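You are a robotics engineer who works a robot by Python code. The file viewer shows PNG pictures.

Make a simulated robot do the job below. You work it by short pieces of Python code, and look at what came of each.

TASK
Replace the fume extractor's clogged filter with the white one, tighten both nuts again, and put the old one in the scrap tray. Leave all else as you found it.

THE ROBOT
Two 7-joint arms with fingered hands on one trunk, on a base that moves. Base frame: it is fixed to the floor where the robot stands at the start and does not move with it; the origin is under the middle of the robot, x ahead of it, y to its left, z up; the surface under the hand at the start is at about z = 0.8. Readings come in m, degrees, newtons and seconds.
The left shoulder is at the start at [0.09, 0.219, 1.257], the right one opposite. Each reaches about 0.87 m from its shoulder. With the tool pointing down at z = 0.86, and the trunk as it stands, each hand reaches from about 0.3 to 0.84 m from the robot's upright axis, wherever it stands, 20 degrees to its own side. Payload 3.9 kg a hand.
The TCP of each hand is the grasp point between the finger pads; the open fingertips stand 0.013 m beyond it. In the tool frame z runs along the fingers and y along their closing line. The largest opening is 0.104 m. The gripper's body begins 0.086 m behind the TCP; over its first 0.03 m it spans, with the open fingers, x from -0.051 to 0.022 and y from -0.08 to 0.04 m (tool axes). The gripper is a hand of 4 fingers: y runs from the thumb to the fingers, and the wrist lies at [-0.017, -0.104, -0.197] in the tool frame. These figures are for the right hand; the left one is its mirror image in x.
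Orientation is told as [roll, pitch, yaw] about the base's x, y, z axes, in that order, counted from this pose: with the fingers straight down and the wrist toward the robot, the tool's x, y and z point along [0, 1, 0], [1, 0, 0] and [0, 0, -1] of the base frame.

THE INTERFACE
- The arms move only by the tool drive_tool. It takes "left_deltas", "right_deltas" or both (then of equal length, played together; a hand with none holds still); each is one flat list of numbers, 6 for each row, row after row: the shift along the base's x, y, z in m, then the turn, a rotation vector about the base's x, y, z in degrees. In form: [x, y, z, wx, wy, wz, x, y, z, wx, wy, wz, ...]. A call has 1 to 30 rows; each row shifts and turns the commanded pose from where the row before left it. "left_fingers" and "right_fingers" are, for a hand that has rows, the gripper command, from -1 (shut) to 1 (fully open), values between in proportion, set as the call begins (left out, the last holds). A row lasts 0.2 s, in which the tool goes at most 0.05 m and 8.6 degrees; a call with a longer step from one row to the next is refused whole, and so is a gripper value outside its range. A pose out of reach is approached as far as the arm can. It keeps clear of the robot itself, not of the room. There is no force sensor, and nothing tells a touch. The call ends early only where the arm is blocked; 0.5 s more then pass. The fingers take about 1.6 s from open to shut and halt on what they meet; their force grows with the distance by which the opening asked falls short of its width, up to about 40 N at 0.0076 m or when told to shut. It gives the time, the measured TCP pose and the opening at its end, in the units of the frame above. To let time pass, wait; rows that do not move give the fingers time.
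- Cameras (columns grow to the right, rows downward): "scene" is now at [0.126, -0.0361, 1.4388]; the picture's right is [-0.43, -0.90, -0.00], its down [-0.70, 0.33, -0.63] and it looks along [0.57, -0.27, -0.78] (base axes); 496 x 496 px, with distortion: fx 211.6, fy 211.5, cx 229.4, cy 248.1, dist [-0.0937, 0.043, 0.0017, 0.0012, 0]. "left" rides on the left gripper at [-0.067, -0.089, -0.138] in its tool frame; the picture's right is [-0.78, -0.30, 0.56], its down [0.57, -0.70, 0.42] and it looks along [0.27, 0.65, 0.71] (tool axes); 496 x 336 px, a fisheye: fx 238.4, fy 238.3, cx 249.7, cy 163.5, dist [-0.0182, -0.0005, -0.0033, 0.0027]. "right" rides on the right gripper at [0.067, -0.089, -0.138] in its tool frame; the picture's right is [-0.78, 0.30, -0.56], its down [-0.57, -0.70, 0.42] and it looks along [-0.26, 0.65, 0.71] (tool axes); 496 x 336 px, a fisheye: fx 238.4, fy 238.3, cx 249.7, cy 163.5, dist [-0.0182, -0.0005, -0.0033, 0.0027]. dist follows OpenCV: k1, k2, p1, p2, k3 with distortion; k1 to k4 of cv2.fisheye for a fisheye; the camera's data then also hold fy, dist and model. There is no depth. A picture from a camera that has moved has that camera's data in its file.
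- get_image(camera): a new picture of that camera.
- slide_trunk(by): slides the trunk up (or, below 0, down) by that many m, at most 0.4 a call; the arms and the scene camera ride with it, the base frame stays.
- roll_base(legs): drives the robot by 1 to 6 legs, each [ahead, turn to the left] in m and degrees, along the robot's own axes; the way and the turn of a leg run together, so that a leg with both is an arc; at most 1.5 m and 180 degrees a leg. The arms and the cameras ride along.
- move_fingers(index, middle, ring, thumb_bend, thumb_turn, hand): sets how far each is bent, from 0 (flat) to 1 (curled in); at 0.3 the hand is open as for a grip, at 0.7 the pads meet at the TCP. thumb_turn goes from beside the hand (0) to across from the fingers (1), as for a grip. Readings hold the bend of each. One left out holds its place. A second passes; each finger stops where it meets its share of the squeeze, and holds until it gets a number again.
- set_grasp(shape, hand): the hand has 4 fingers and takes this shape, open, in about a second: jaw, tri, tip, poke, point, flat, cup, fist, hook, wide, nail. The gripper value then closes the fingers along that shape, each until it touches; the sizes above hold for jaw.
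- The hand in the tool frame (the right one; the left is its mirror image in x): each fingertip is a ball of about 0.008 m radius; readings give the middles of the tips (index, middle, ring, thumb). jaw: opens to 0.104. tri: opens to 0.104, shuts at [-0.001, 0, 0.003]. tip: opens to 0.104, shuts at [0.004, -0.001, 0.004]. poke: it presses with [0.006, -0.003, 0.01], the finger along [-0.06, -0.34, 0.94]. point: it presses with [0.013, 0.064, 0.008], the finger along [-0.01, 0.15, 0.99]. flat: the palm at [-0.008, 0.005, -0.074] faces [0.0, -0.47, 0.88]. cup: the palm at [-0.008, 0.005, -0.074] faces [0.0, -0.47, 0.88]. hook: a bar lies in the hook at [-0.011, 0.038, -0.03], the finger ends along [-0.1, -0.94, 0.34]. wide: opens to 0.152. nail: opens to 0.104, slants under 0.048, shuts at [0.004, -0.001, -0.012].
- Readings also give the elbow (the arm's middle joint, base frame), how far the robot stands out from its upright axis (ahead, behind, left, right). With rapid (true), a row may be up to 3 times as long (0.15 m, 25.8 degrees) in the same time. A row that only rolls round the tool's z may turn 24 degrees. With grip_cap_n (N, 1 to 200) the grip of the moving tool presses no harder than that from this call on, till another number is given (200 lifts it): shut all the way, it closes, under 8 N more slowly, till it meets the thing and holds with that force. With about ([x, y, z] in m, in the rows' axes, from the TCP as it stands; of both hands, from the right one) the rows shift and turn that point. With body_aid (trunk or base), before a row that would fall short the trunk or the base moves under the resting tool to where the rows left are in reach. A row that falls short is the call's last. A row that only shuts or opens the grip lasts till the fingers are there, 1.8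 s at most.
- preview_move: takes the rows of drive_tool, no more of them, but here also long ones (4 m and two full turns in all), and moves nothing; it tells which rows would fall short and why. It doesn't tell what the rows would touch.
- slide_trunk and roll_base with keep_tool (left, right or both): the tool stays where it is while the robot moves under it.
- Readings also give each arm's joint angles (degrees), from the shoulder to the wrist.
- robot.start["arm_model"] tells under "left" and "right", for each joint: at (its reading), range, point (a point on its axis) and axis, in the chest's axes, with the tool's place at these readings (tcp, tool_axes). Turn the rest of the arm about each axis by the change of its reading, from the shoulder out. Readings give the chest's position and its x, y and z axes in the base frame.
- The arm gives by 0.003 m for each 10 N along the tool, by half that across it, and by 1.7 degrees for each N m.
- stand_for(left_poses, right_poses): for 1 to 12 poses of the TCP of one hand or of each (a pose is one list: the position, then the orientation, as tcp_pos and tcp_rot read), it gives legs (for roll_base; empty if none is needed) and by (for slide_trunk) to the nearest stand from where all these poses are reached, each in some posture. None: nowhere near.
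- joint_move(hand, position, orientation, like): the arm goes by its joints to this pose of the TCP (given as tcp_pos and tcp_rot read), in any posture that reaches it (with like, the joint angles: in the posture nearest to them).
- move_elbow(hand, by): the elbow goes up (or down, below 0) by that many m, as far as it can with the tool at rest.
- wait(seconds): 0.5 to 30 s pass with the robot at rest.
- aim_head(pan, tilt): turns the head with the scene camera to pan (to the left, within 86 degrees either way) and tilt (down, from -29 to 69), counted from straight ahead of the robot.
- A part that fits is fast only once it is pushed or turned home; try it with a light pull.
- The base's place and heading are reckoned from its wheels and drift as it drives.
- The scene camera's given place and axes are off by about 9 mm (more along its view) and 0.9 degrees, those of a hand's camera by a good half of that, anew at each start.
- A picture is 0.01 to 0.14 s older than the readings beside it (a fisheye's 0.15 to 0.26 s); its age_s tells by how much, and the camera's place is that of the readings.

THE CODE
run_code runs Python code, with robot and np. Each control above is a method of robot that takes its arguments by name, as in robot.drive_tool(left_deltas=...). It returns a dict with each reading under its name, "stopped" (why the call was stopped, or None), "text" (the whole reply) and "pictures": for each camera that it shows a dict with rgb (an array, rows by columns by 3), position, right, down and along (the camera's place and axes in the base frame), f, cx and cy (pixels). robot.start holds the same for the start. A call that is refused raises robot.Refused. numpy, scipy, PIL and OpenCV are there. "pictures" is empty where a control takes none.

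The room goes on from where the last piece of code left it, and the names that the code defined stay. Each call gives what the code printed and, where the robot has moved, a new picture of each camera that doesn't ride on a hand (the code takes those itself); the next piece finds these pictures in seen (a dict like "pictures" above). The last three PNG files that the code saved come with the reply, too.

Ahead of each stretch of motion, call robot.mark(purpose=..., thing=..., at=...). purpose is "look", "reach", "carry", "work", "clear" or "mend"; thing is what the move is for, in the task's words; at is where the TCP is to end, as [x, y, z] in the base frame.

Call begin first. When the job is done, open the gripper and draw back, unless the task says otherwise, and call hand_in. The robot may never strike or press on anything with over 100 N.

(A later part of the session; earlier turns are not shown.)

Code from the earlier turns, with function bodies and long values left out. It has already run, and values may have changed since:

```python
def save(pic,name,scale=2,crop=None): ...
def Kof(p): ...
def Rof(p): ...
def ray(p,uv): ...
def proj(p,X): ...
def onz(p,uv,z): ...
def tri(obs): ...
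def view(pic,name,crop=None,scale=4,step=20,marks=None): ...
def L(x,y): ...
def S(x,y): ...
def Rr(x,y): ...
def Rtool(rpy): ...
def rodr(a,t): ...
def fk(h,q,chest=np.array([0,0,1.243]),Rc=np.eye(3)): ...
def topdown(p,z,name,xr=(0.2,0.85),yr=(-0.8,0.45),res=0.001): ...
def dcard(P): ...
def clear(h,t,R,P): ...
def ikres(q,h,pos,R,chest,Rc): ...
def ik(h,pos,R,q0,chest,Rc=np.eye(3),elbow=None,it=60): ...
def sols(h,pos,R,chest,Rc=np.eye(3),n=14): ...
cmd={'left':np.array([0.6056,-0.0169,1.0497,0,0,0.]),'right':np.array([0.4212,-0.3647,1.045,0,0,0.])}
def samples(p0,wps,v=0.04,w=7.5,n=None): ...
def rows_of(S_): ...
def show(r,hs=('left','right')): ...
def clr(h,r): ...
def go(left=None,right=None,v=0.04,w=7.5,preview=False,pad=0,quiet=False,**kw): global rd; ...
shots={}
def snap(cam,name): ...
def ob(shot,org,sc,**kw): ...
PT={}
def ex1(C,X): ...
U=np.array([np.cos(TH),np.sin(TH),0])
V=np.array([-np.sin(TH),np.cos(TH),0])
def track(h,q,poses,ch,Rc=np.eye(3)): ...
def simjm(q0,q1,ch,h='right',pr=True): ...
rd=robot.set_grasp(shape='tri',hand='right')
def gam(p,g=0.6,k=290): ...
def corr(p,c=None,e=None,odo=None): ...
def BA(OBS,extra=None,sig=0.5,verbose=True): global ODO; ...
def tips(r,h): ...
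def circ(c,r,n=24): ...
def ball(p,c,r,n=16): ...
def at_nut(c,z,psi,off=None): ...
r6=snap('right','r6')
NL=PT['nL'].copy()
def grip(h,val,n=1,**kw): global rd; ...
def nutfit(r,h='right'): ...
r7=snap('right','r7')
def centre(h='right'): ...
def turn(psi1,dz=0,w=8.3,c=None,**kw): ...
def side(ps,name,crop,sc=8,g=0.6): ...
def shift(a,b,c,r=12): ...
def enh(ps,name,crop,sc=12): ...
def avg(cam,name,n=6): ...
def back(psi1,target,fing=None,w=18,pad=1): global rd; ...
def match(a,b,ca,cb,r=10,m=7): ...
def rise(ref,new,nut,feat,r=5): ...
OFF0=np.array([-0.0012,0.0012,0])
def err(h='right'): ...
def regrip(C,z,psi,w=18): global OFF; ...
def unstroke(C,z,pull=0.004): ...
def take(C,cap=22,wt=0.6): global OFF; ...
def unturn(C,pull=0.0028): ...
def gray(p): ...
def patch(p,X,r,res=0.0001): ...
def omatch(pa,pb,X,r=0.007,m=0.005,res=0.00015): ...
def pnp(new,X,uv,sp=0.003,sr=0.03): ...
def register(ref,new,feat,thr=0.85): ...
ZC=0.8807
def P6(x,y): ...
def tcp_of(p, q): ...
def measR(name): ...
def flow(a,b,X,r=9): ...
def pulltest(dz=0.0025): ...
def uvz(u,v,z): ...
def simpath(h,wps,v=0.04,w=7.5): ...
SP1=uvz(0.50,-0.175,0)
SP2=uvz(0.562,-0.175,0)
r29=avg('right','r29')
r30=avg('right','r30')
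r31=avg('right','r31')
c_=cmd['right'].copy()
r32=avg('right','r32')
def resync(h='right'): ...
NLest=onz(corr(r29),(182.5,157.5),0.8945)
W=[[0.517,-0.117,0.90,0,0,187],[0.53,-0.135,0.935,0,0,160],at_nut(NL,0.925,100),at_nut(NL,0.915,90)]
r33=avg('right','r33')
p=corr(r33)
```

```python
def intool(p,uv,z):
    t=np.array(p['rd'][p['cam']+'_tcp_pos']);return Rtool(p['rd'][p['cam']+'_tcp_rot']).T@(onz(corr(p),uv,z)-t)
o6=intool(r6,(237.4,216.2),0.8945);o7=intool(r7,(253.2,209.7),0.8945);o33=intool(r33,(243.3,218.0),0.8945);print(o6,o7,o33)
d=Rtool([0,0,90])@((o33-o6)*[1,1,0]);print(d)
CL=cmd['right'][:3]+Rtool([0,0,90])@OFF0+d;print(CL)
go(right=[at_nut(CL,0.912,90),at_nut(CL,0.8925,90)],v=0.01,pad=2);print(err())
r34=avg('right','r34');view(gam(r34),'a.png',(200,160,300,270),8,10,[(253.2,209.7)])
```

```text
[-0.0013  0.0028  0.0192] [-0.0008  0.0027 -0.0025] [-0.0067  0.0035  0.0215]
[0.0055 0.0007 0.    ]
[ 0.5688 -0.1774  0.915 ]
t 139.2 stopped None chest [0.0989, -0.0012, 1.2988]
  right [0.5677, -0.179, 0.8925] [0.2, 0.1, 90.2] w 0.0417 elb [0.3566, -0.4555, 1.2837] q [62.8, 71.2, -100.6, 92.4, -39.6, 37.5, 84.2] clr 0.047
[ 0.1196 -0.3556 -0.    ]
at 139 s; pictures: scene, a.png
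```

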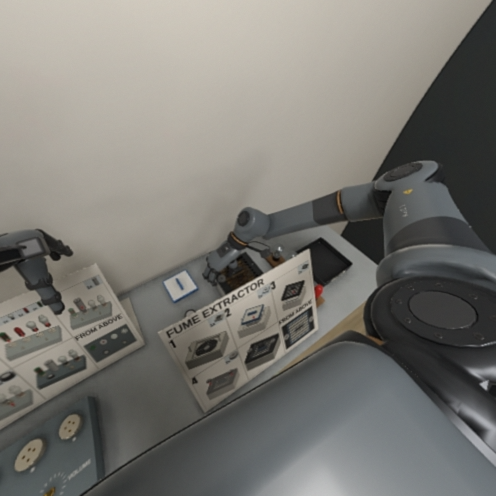

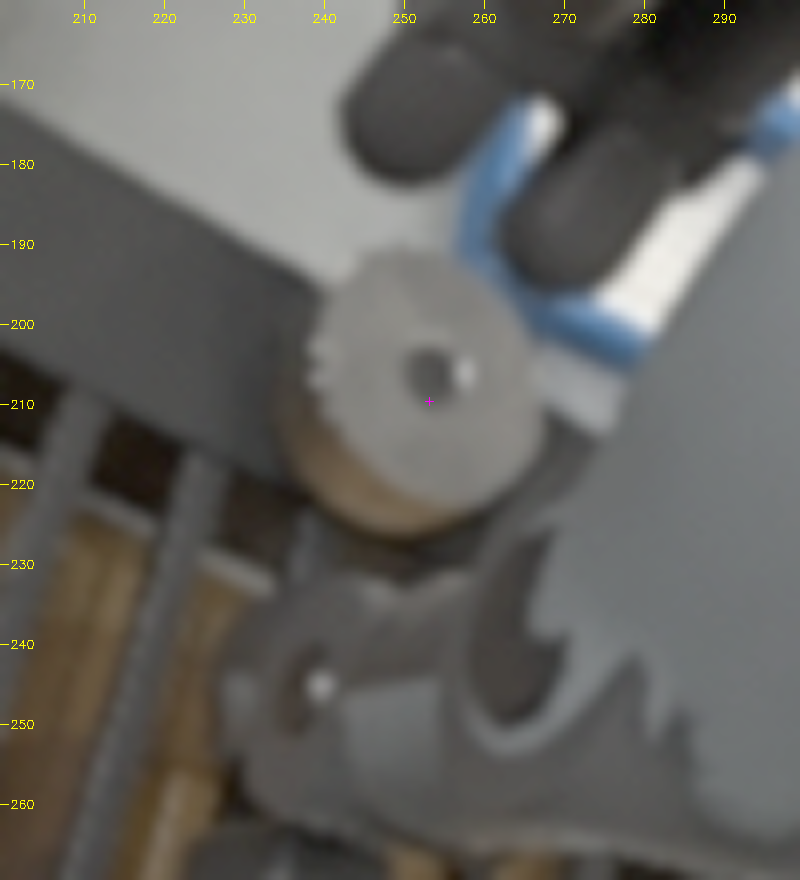

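```python
robot.mark(purpose='work',thing='left nut: unscrew',at=[0.568,-0.177,0.893])
CL=CL+[0,0.0015,0];PA,PB=85,299
go(right=[at_nut(CL,0.8925,PA)],quiet=True,pad=1);refL=avg('right','refL')
take(CL,cap=200);turn(PB,0.0008,c=CL,pad=2,w=8);print(err(),rd['right_fingertips'])
r35=avg('right','r35');view(gam(r35),'a.png',(70,60,330,336),4.5,10,proj(corr(r35),np.array([PT[k] for k in('cFL','cFR','k1','fFR','fNR','nR')])))
```

```text
grip shift [ 0.1 -0.1] z 0.8932 w 0.0137 prior [-1.0917  1.2909] fit [-0.1511  0.5328] C [ 0.5682 -0.1763]
t 149.0 stopped None chest [0.0993, -0.0012, 1.2967]
  right [0.5674, -0.1761, 0.8928] [0.1, -0.2, -60.9] w 0.0116 elb [0.4651, -0.3042, 1.3538] q [95.6, 41.1, -122.4, 102.1, -112.6, 72.9, -30.6] clr 0.043
[-0.8345 -0.7385 -0.5   ] [[0.008, 0.0146, 0.0041], [-0.0109, 0.0147, 0.0036], [-0.0296, -0.0046, -0.0644], [-0.0006, -0.0173, 0.0013]]
at 149 s; pictures: scene, a.png
```

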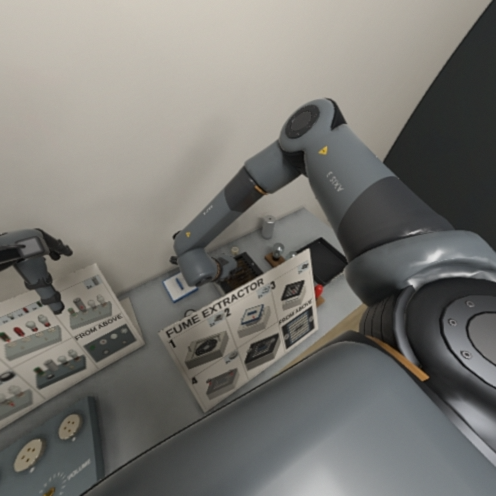

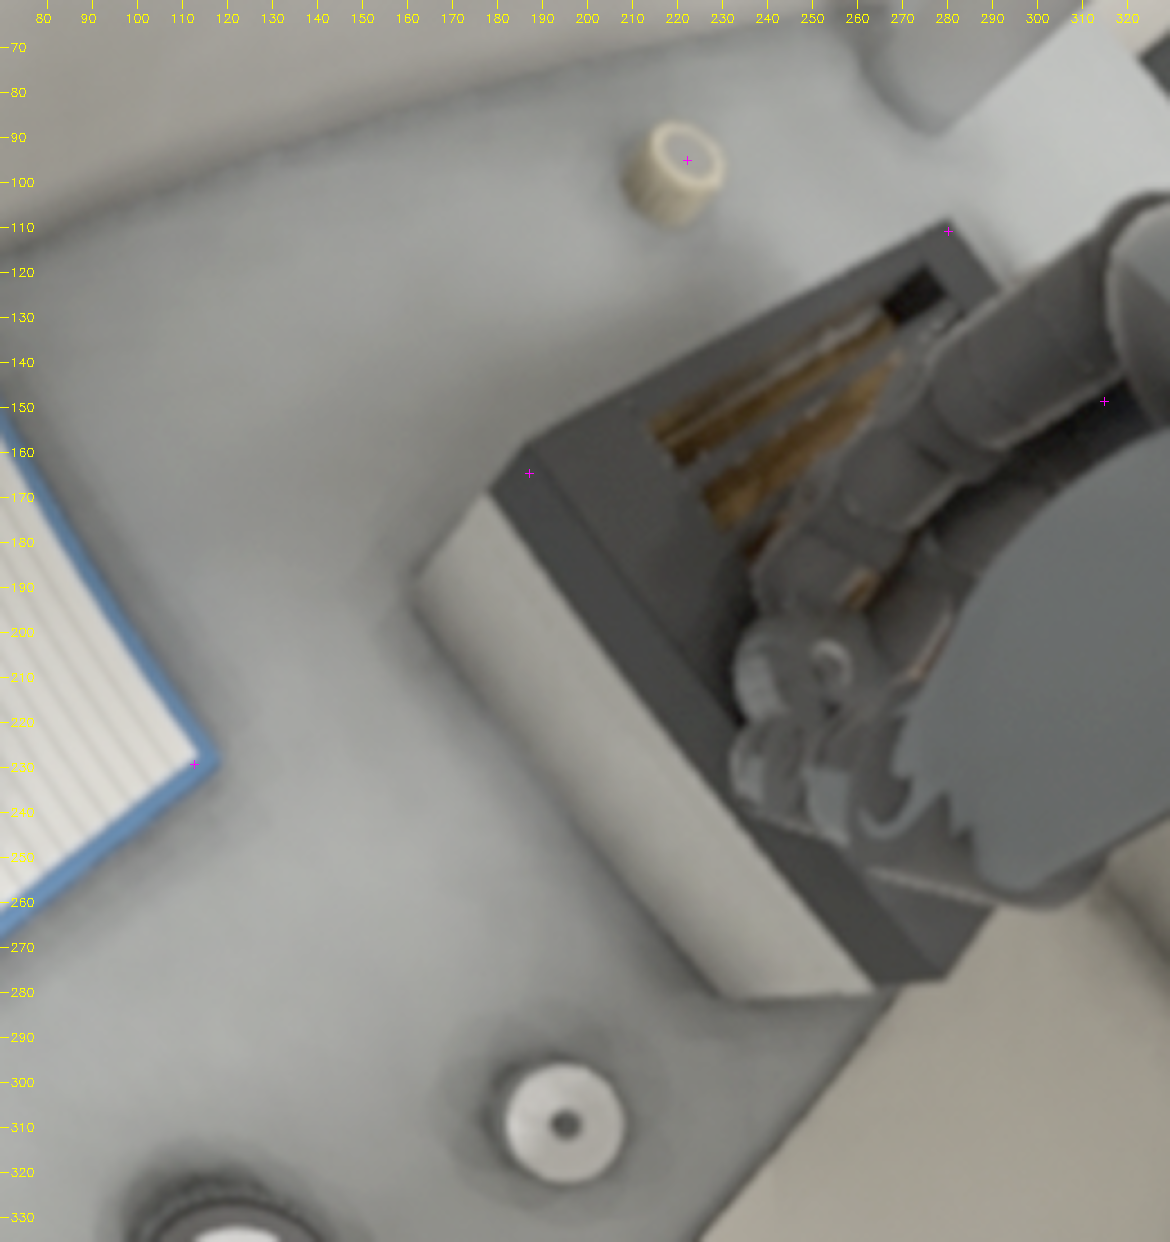

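```python
view(gam(refL),'b.png',(110,120,310,336),5.5,10)
pL=corr(refL);NLc=onz(pL,(253.3,208),0.8945)
ZG=0.8925;picsL=[]
for i in range(2):
    ZG+=0.0006
    regrip(CL,ZG,PA);picsL.append(avg('right','L%d'%i,4))
    take(CL);turn(PB,0.0008,c=CL,pad=0,quiet=True);print('  err',err(),rd['right_gripper_width'],rd['right_elbow'],'%.3f'%clr('right',rd),rd['stopped'])
side([refL]+picsL,'a.png',(160,150,290,300),4)
```

```text
grip shift [0.9 0.9] z 0.8937 w 0.0152 prior [-0.3819  0.225 ] fit [-1.5465 -0.6093] C [ 0.5688 -0.1769]
  err [-1.2098  0.0251 -0.4   ] 0.0136 [0.4628, -0.3036, 1.355] 0.045 None
  grip shift [ 1.6 -0.9] z 0.8927 w 0.0162 prior [0.4724 1.9571] fit [0.7074 0.9405] C [ 0.5686 -0.1775]
  err [-0.8478  0.0225 -2.    ] 0.0157 [0.4634, -0.3065, 1.3539] 0.042 None
at 176 s; pictures: scene, b.png, a.png
```

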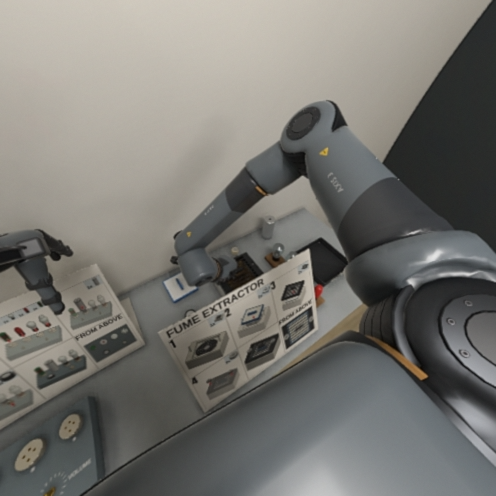

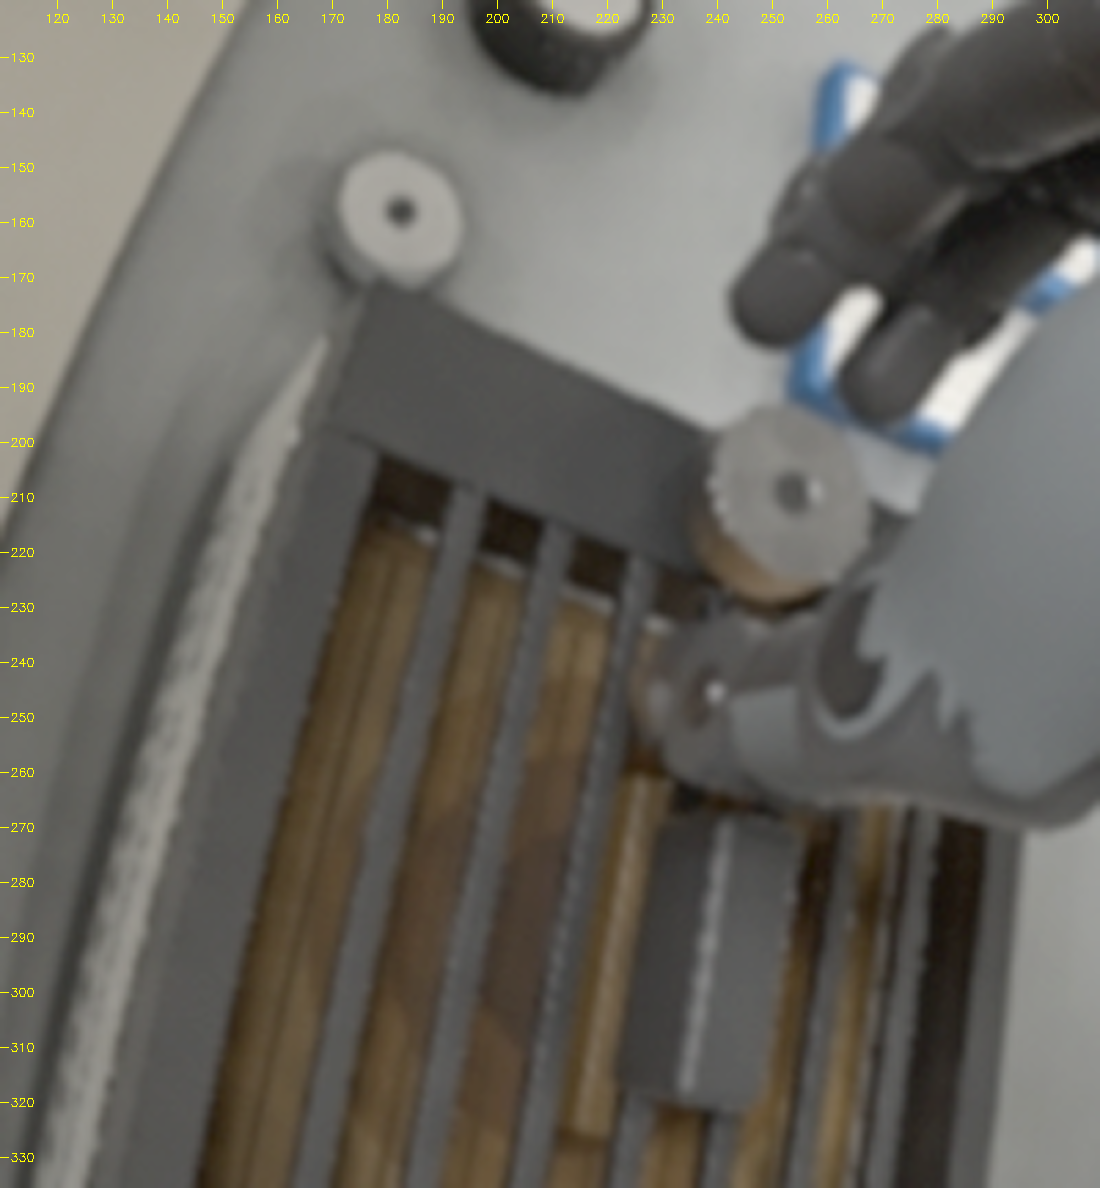

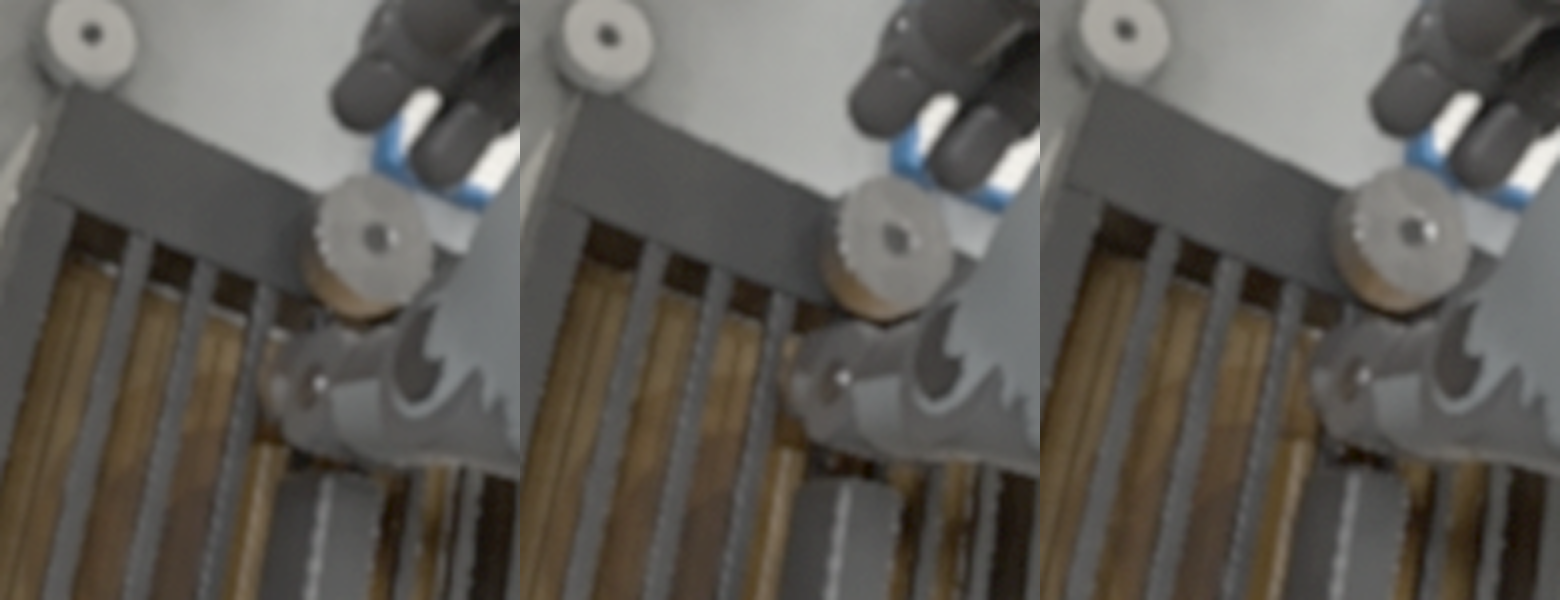

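```python
featL=[onz(pL,uv,ZC) for uv in[(178,202),(195,208.5),(211,214.5),(226,220.5),(188,172),(167,199)]]+[onz(pL,uv,0.89) for uv in[(228,319),(244,321),(241,269)]]
NLc=onz(pL,(253.9,208.8),0.8945)
for q in picsL: print(rise(refL,q,NLc,featL,r=13))
for i in range(2,5):
    ZG+=0.0006
    regrip(CL,ZG,PA);picsL.append(avg('right','L%d'%i,4));print(rise(refL,picsL[-1],NLc,featL,r=13))
    take(CL);turn(PB,0.0008,c=CL,pad=0,quiet=True);print('  err',err(),rd['right_gripper_width'],rd['right_elbow'],'%.3f'%clr('right',rd),rd['stopped'])
    if rd['stopped']: break
side([refL]+picsL[-2:],'a.png',(160,150,290,300),4)
```

```text
n 9 rms 0.61 d [ 1.   -1.25] rise 1.66 mm (0.98)
n 8 rms 0.30 d [ 2.25 -1.  ] rise 2.83 mm (0.91)
n 9 rms 0.84 d [ 2.5   -0.875] rise 3.04 mm (0.79)
  grip shift [0.2 1.3] z 0.8912 w 0.0164 prior [-1.1141 -0.1125] fit [-1.1019  1.3221] C [ 0.5687 -0.1766]
  err [-1.7104 -2.4458 -3.7   ] 0.0161 [0.4642, -0.3093, 1.3493] 0.044 None
n 9 rms 0.56 d [ 3.375 -1.125] rise 4.06 mm (0.87)
  grip shift [-0.3  0.4] z 0.8922 w 0.0174 prior [-1.5337  0.8277] fit [-0.0302  0.7161] C [ 0.5678 -0.1766]
  err [-0.0842 -1.5383 -1.7   ] 0.0149 [0.4604, -0.3119, 1.3505] 0.044 None
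n 9 rms 0.59 d [ 3.75  -1.125] rise 4.45 mm (0.86)
  grip shift [-0.3  0.3] z 0.8912 w 0.0184 prior [-1.525   0.9273] fit [-0.359  0.185] C [ 0.5671 -0.177 ]
  err [ 0.3469 -0.0056 -3.3   ] 0.015 [0.4632, -0.31, 1.35] 0.043 None
at 214 s; pictures: scene, a.png
```

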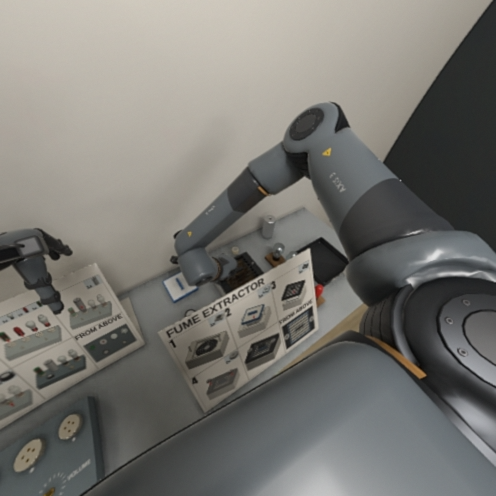

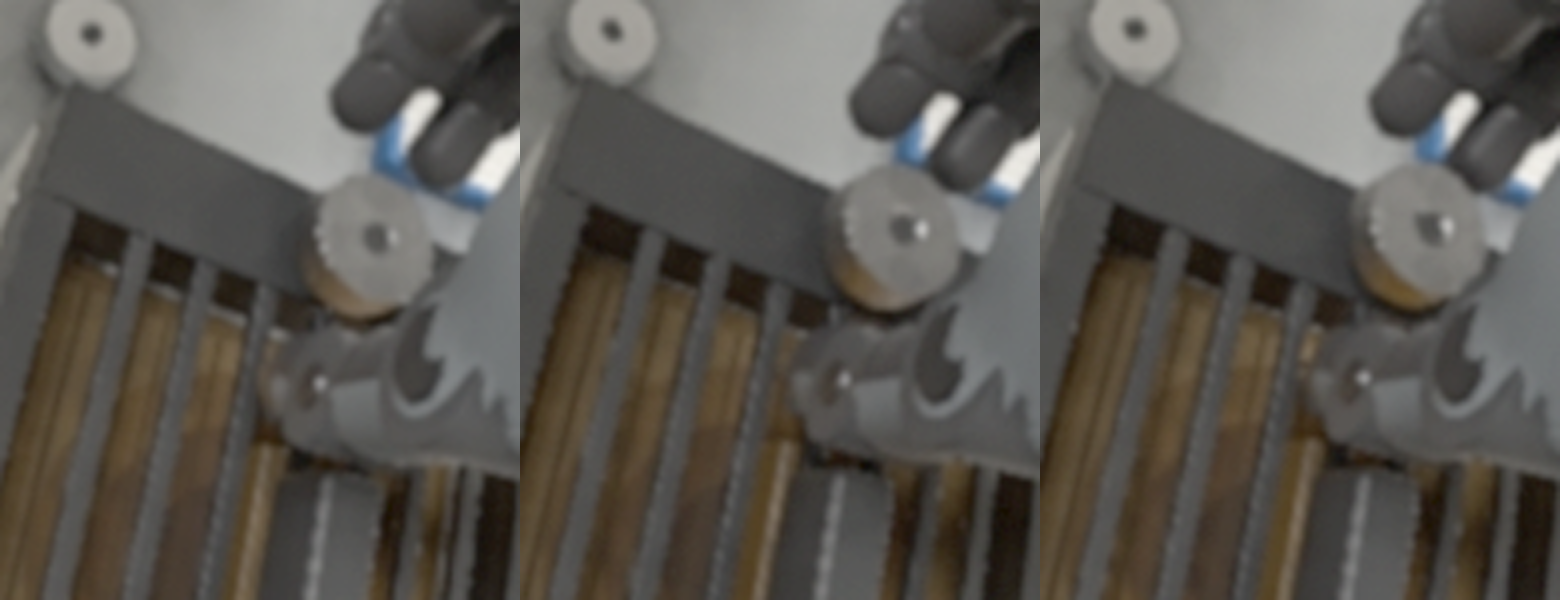

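```python
ZG+=0.0026
regrip(CL,ZG,PA);picsL.append(avg('right','L5',4));print(rise(refL,picsL[-1],NLc,featL,r=13),err(),rd['right_tcp_pos'])
take(CL);turn(PB,0.0015,c=CL,pad=2,quiet=True);print('  err',err(),rd['right_tcp_pos'],rd['right_gripper_width'])
p35=corr(r35)
fL={'cFL':onz(p35,(187,157.5),ZC),'cFLb':onz(p35,(177,169),0.863),'cNL':onz(p35,(279,277),ZC),'slot':onz(p35,(215,157),ZC),'nutR':onz(p35,(195,309),0.815),'k1':PT['k1'],'fNR':PT['fNR'],'nut':np.r_[CL[:2],0.899]}
def pulltest(F,dz=0.0025):
    A=avg('right','A',4);c_=cmd['right'].copy();c_[2]+=dz;go(right=[c_],v=0.003,pad=2,quiet=True);B=avg('right','B',4)
    o={k:flow(A,B,X,7 if k=='nut' else 9) for k,X in F.items()};print('  pull',o,'err',err());return o
o=pulltest(fL,0.003);side([shots['A'],shots['B']],'a.png',(150,140,290,290),5)
```

```text
n 9 rms 0.20 d [ 3.75  -1.875] rise 4.80 mm (0.85) [-1.5648 -1.5932 -5.1   ] [0.5642, -0.1797, 0.893]
  grip shift [-0.1  1. ] z 0.8927 w 0.0188 prior [-1.3868  0.2125] fit [-2.2897  1.2189] C [ 0.5677 -0.1765]
  err [-1.7481  1.0128 -4.3   ] [0.5672, -0.1738, 0.8953] 0.0192
  pull {'cFL': (2.3, [-1.0, 1.4]), 'cFLb': (2.6, [-1.0, 1.2]), 'cNL': (2.3, [-1.8, 0.6]), 'slot': (2.4, [-1.4, 1.2]), 'nutR': (2.6, [-1.1, 0.0]), 'k1': (1.9, [-0.6, 0.9]), 'fNR': (3.4, [-0.4, 0.6]), 'nut': (-0.1, [0.1, 0.0])} err [-0.4481 -1.6872 -5.1   ]
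at 228 s; pictures: scene, a.png
```

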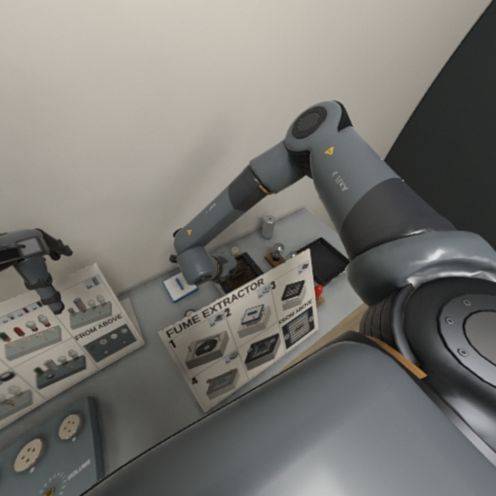

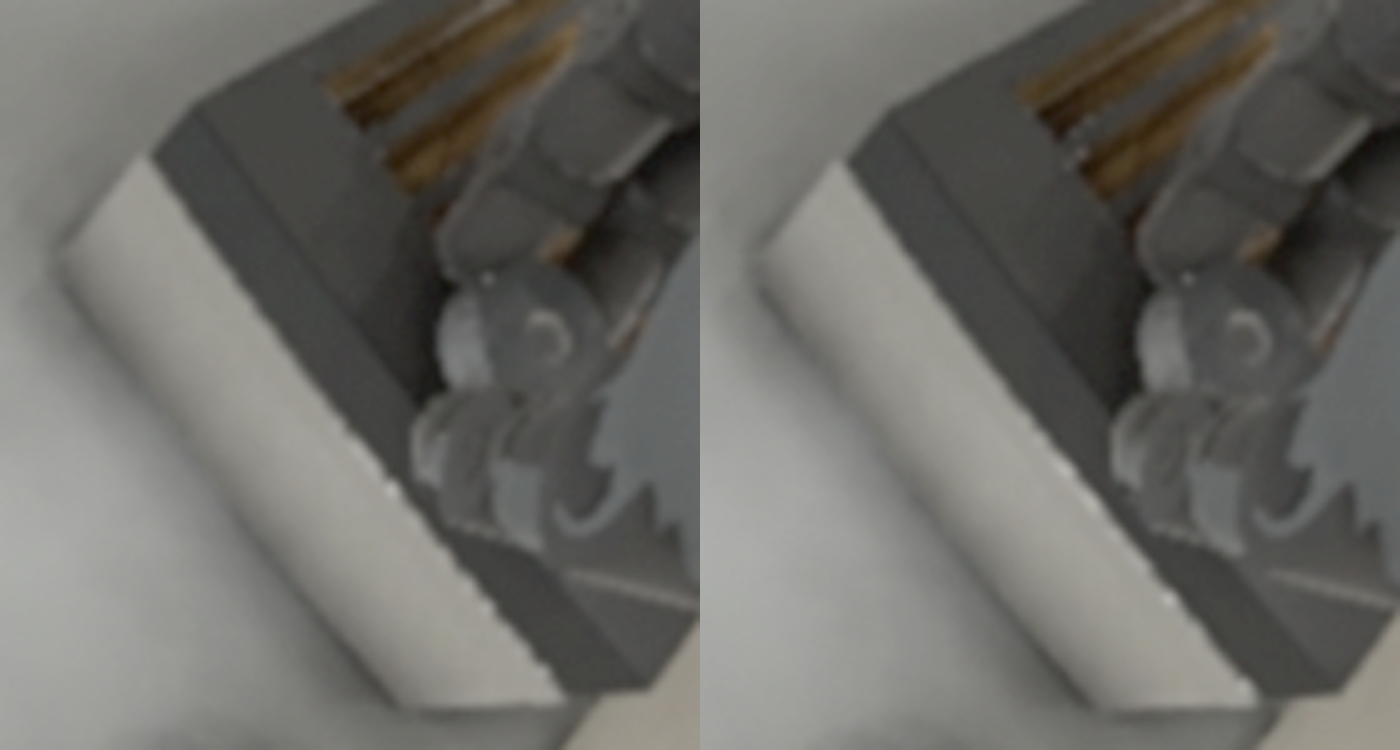

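```python
resync()
robot.mark(purpose='carry',thing='left nut: set it on the bench',at=at_nut(SP2,0.815,187)[:3])
c_=cmd['right'].copy();c_[2]=0.912
go(right=[c_],v=0.006,quiet=True);r36=avg('right','r36',3)
c_=cmd['right'].copy();c_[2]=0.925
SP2=uvz(0.565,-0.172,0)
W=[c_,[0.572,-0.15,0.935,0,0,255],at_nut(SP2,0.915,195),at_nut(SP2,0.88,187),at_nut(SP2,0.828,187)]
simpath('right',W);go(right=W,v=0.03,pad=2);print(err())
r37=avg('right','r37');view(gam(r37),'a.png',scale=3);view(gam(r36),'b.png',(150,130,310,300),6,10)
```

```text
20 of 20 min clr 0.051 end q [  70.   24. -105.   45.  -61.   88.   20.] elb [ 0.4587 -0.2579  1.2095]
time_s: 233.6
left_tcp_pos: [0.5194, 0.1493, 1.1885]
left_tcp_rot: [-0.1, -0.1, -0.1]
left_gripper_width: 0.1037
left_shape: jaw
left_bend: [0.3, 0.3, 0.3, 0.3, 0.98]
left_fingertips: [[-0.0117, 0.0588, 0.003], [0.0111, 0.0602, 0.0044], [0.035, 0.0603, 0.0], [-0.0005, -0.0605, 0.0014]]
left_joint angles: [86.7, 94.9, -64.3, 136.8, -99.2, 74.2, -113.0]
left_elbow: [0.2757, 0.4792, 1.4063]
right_tcp_pos: [0.5823, -0.1054, 0.8426]
right_tcp_rot: [-0.2, -0.1, -172.8]
right_gripper_width: 0.0186
right_shape: tri
right_bend: [0.65, 0.64, 1.0, 0.63, 1.0]
right_fingertips: [[0.0077, 0.0152, 0.0028], [-0.0111, 0.0157, 0.0035], [-0.0304, -0.0038, -0.0641], [0.0, -0.017, 0.002]]
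right_joint angles: [70.7, 26.4, -103.0, 48.3, -62.5, 88.7, 22.0]
right_elbow: [0.46, -0.2654, 1.2176]
right joints allow a turn about the tool's z of: [140.0, -190.0]
trunk travel left (down, up): [-0.749, 0.191]
robot x, y, heading: [0.0983, -0.0017, 0.1]
stands out: [0.664, 0.235, 0.55, 0.345]
chest position: [0.0996, 0.0002, 1.2969]
chest axes: [[1.0, 0.0001, 0.0002], [-0.0001, 1.0, 0.0], [-0.0002, 0.0, 1.0]]
head pan, tilt: [-25.4, 51.1]
stopped in row 21 (right hand): the arm was blocked; the commanded pose is now the measured one
t 233.6 stopped stopped in row 21 (right hand): the arm was blocked; the commanded pose is now the measured one chest [0.0996, 0.0002, 1.2969]
  right [0.5823, -0.1054, 0.8426] [-0.2, -0.1, -172.8] w 0.0186 elb [0.46, -0.2654, 1.2176] q [70.7, 26.4, -103.0, 48.3, -62.5, 88.7, 22.0] clr 0.106
[ 0.046  1.321 14.6  ]
at 234 s; pictures: scene, a.png, b.png
```

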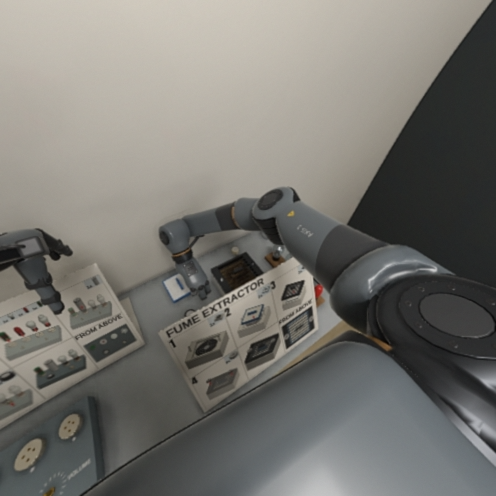

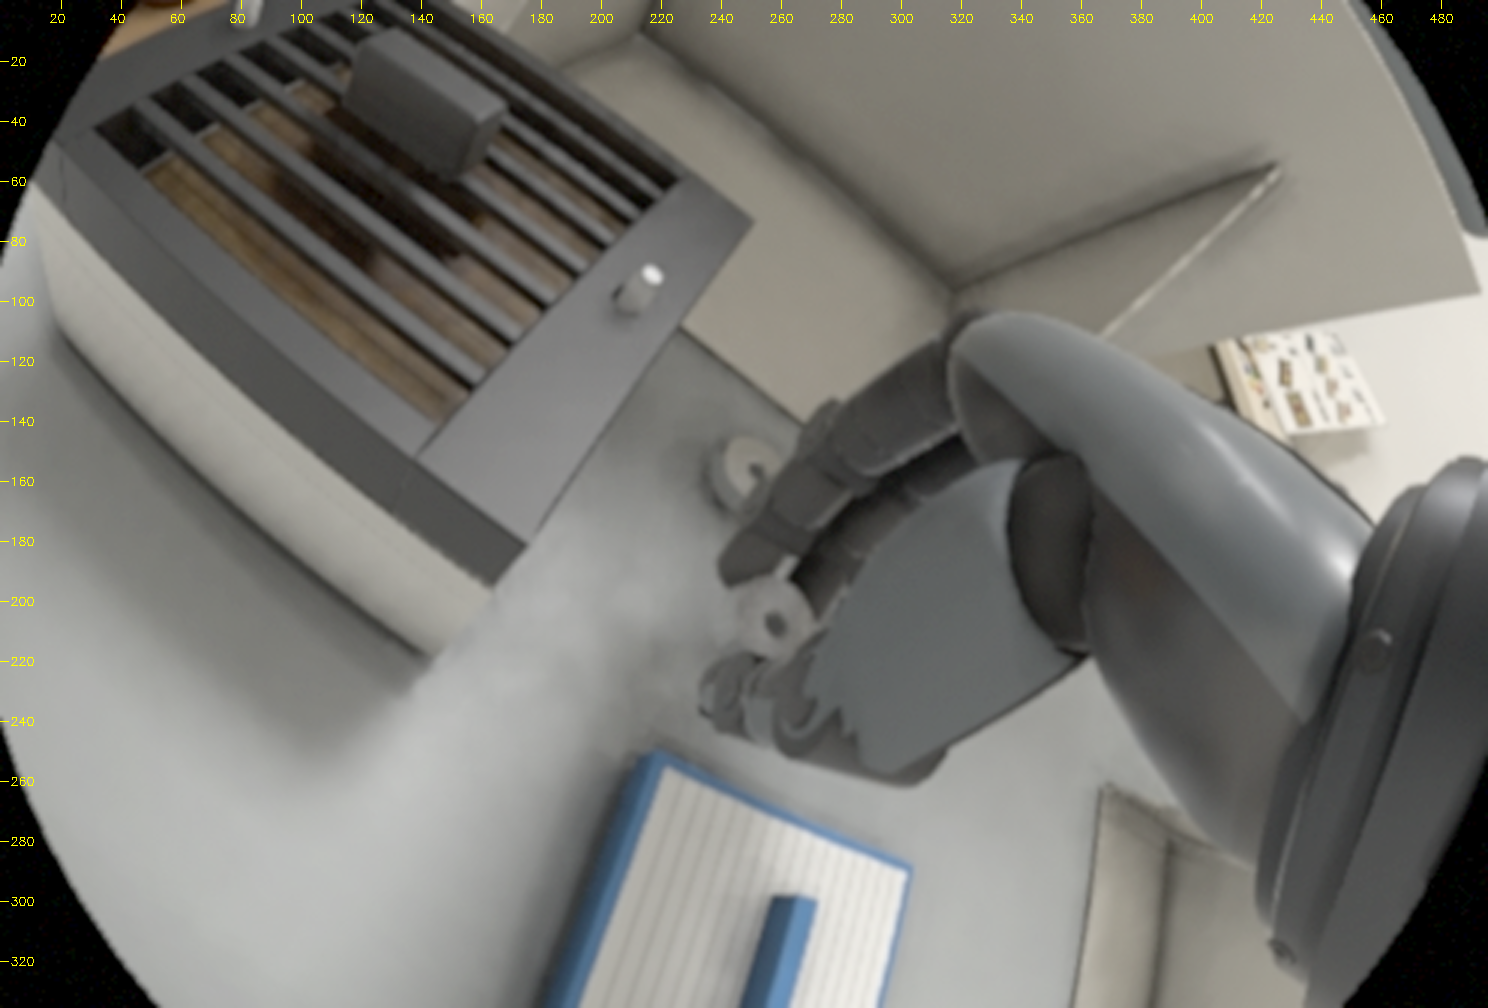

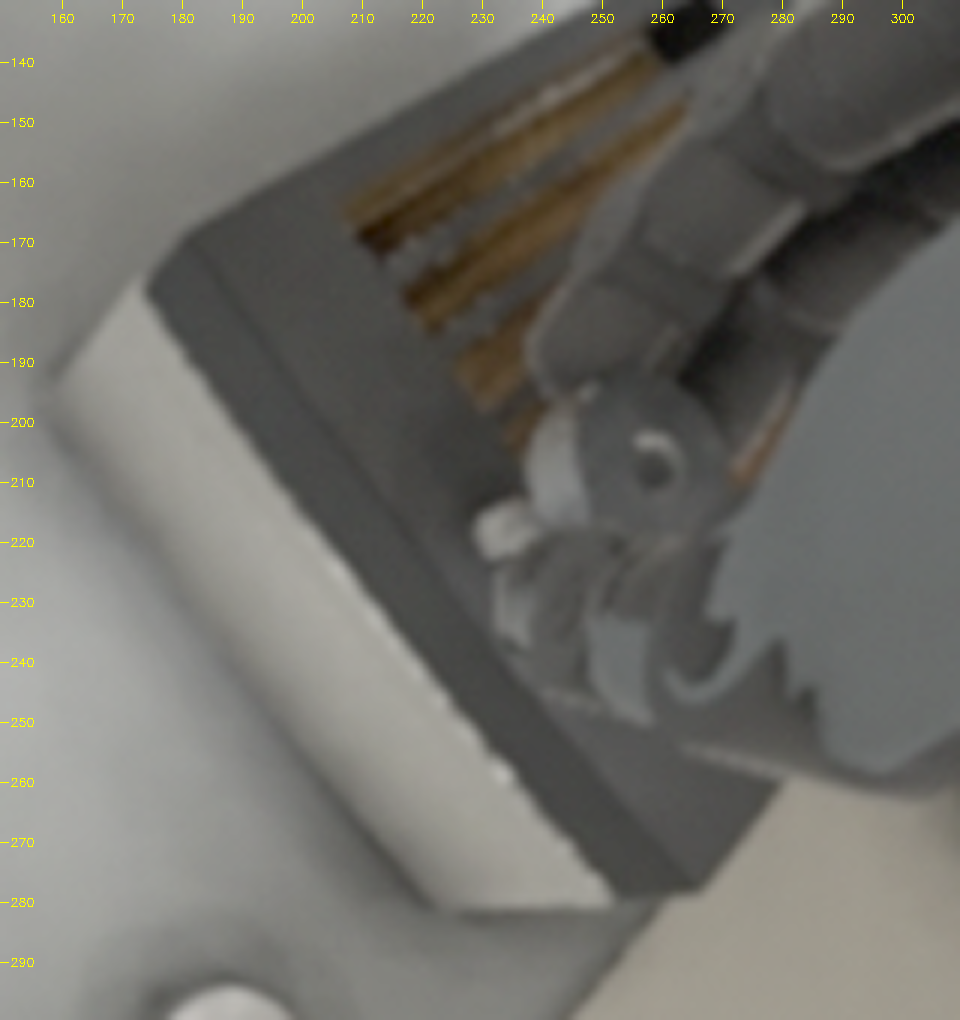

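```python
resync()
s6=avg('scene','s6');l6=avg('left','l6')
t,R,P,A=fk('right',rd['right_joint angles'],np.array(rd['chest position']));print(P,'wrist u',P[5]@U,'wall u',np.array([0.7434,-0.1019,0])@U)
view(gam(s6,0.8,270),'a.png',(130,170,330,330),7,10);view(gam(l6,0.8,270),'b.png',(280,0,496,230),5,10)
```

```text
[[ 0.1695 -0.1531  1.297 ]
 [ 0.1889 -0.2186  1.3102]
 [ 0.2697 -0.2402  1.2872]
 [ 0.4604 -0.2657  1.2178]
 [ 0.5531 -0.2375  1.1597]
 [ 0.6842 -0.0761  1.0403]
 [ 0.6511 -0.08    0.9964]] wrist u 0.6706202636676736 wall u 0.7264343127564885
at 234 s; pictures: a.png, b.png
```

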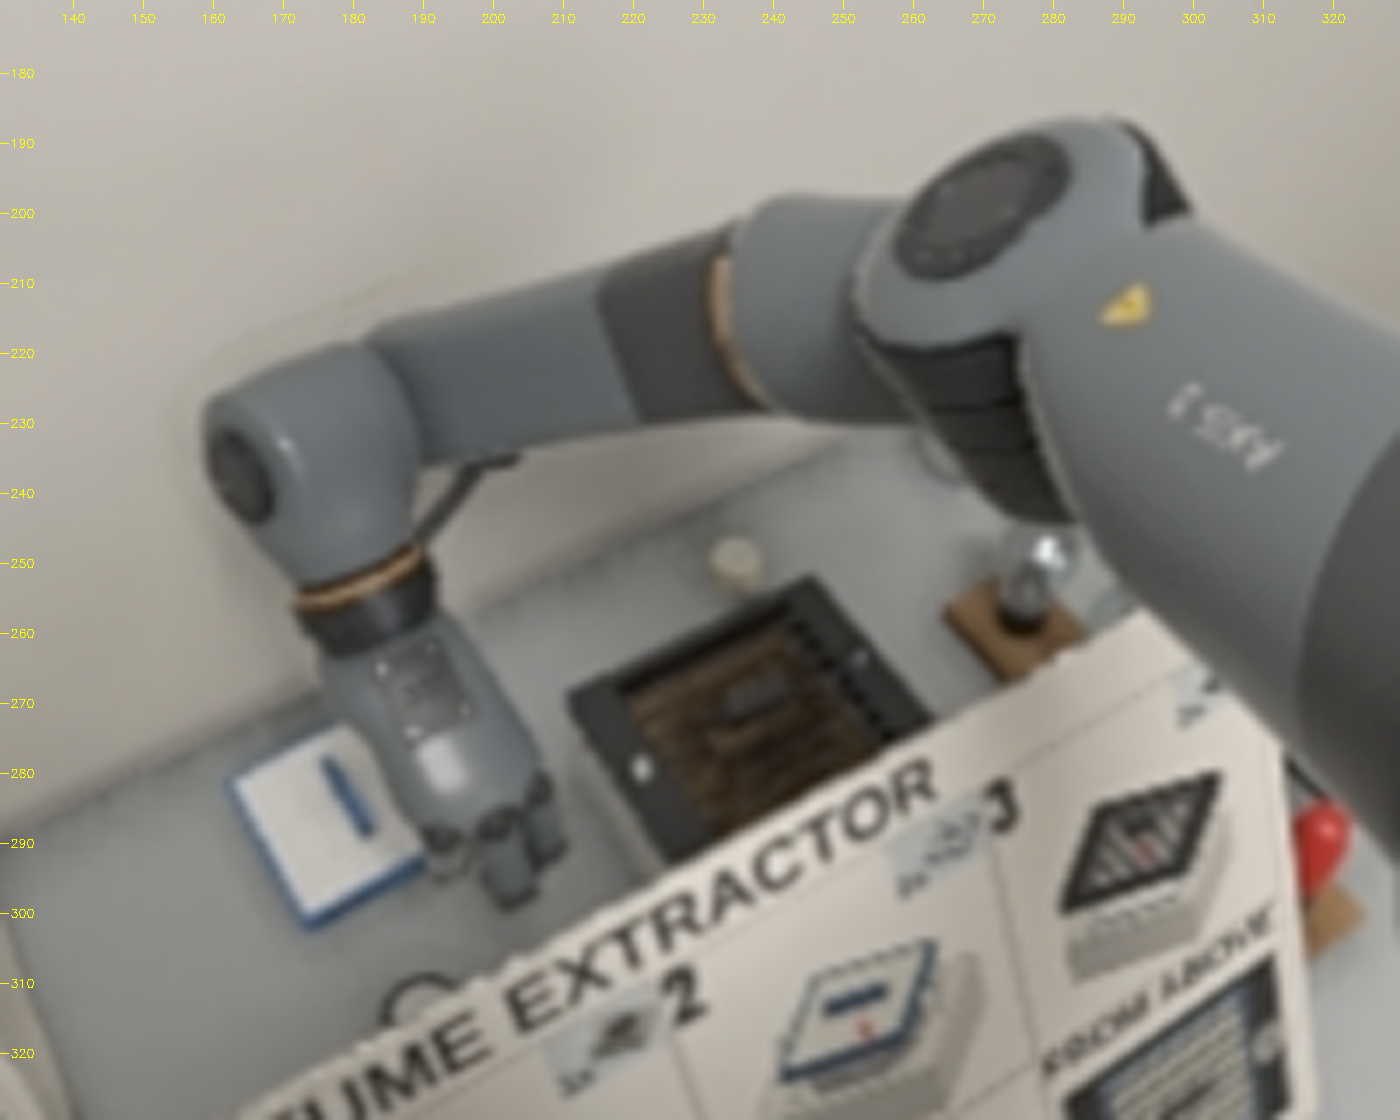

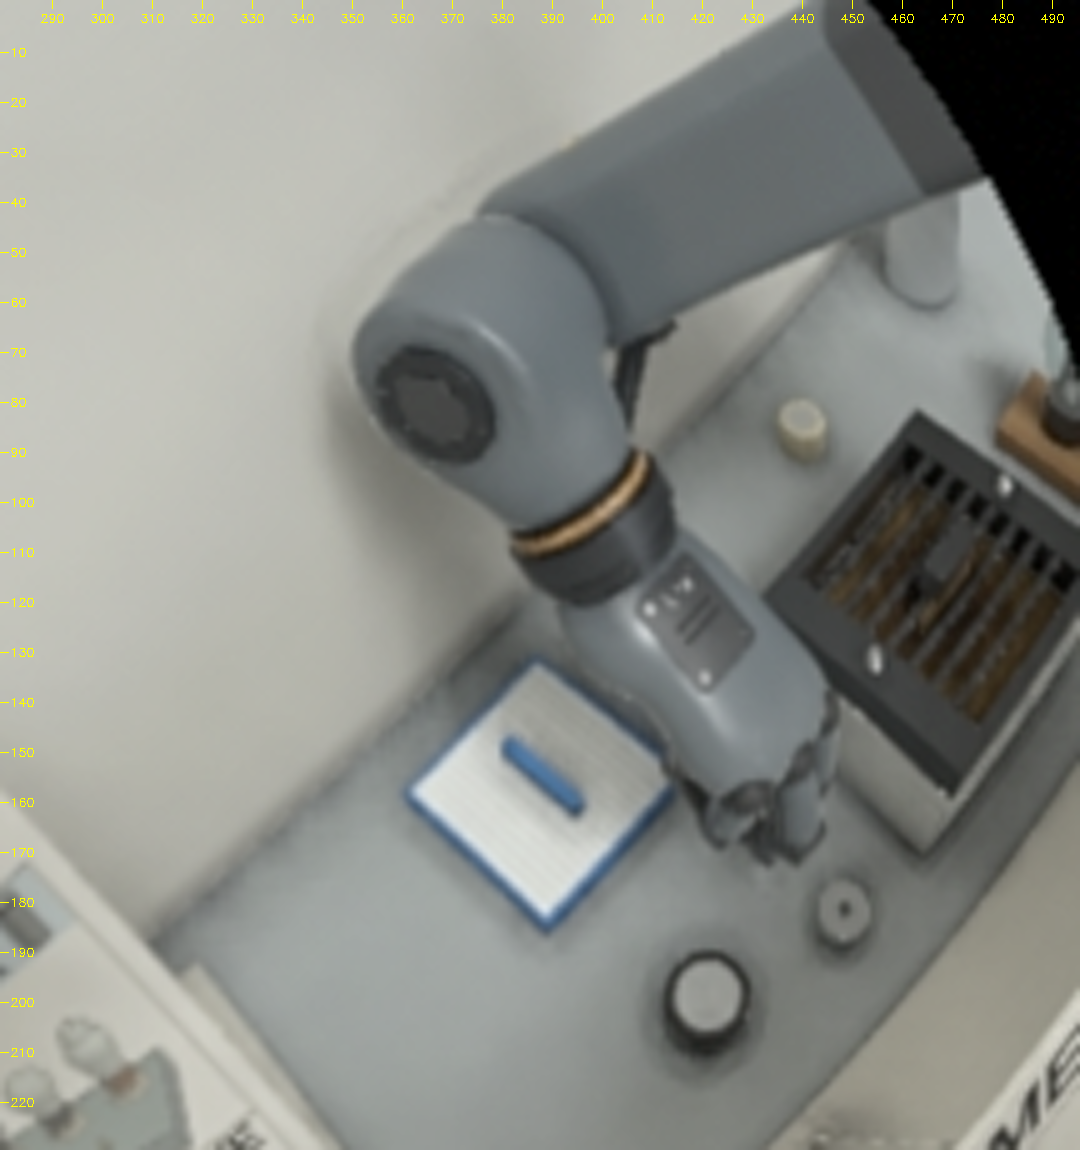

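```python
N1=tri([(corr(r33),(186,167.4)),(corr(r35),(195.3,309.3)),(corr(refL),(182.4,158)),(corr(l6),(448.4,181.4))]);print(N1,N1[0]@U,N1[0]@V);N1=N1[0]
SP2=uvz(0.549,-0.16,0)
robot.mark(purpose='mend',thing='left nut: set it on the bench, wrist clear of the wall',at=at_nut(SP2,0.815,200)[:3])
go(right=[at_nut(SP2,0.842,200),at_nut(SP2,0.822,200)],v=0.012,w=6,pad=2);print(err(),rd['stands out'])
r38=avg('right','r38');view(gam(r38),'a.png',(160,120,340,300),6,10)
```

```text
(array([ 0.5132, -0.1179,  0.8181]), [array([0.6, 0.5]), array([-2.2,  1.5]), array([-0.4,  0. ]), array([ 0.9, -0.6])]) 0.4959819258049968 -0.17697899244237186
t 235.4 stopped None chest [0.1001, 0.0002, 1.2969]
  right [0.5657, -0.0961, 0.8237] [0.0, -0.3, -160.0] w 0.0185 elb [0.4614, -0.2489, 1.2092] q [71.0, 22.6, -105.7, 49.3, -67.5, 88.4, 15.5] clr 0.100
[0.3553 0.2881 1.7   ] [0.647, 0.235, 0.55, 0.328]
at 235 s; pictures: scene, a.png
```

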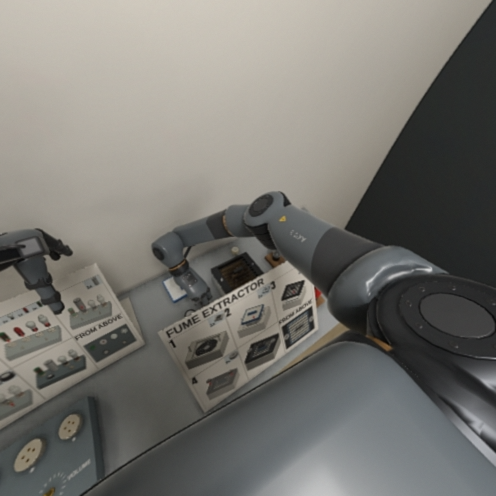

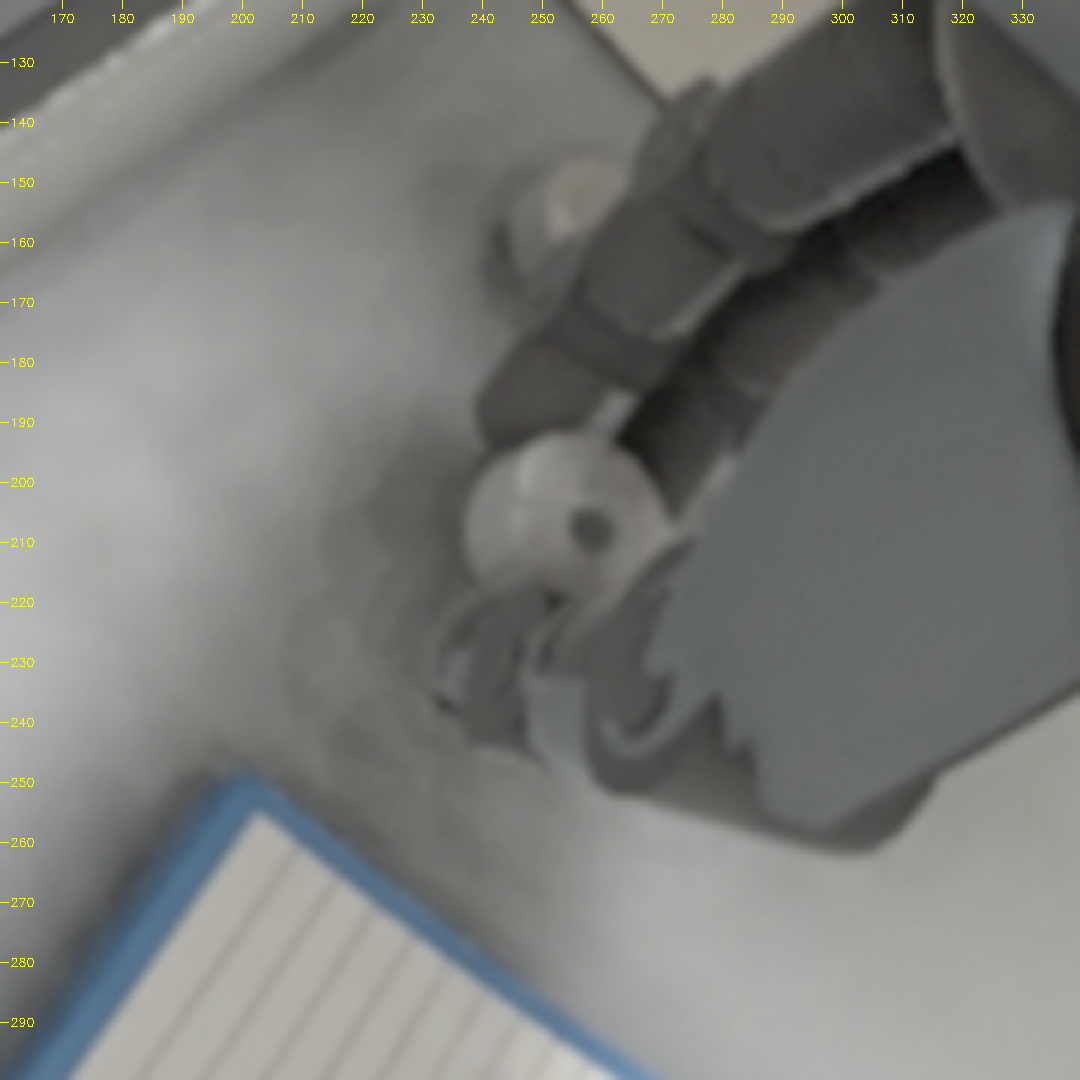

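```python
c_=cmd['right'].copy();c_[2]-=0.0085
go(right=[c_],v=0.005,pad=1)
robot.mark(purpose='clear',thing='left nut',at=[0.565,-0.096,0.93])
grip('right',-0.3,n=2);show(rd,['right']);print(rd['right_fingertips']);REST2=np.r_[rd['right_tcp_pos'],0,0,200]
r39=avg('right','r39');side([r38,r39],'a.png',(200,140,300,270),7)
```

```text
t 236.6 stopped None chest [0.1001, 0.0003, 1.2969]
  right [0.5643, -0.0973, 0.8151] [0.0, -0.3, -160.0] w 0.0185 elb [0.4602, -0.2463, 1.2073] q [70.1, 21.5, -106.0, 47.4, -67.6, 88.1, 14.8] clr 0.095
t 238.2 stopped None chest [0.1001, 0.0003, 1.2969]
  right [0.5645, -0.0972, 0.8151] [0.0, -0.3, -160.0] w 0.0365 elb [0.4588, -0.2442, 1.2046] q [70.1, 21.5, -105.9, 47.3, -67.6, 88.1, 14.7] clr 0.095
[[0.0087, 0.0252, 0.0045], [-0.0106, 0.0267, 0.0046], [-0.0297, -0.0079, -0.0544], [0.0001, -0.027, 0.0026]]
at 238 s; pictures: scene, a.png
```

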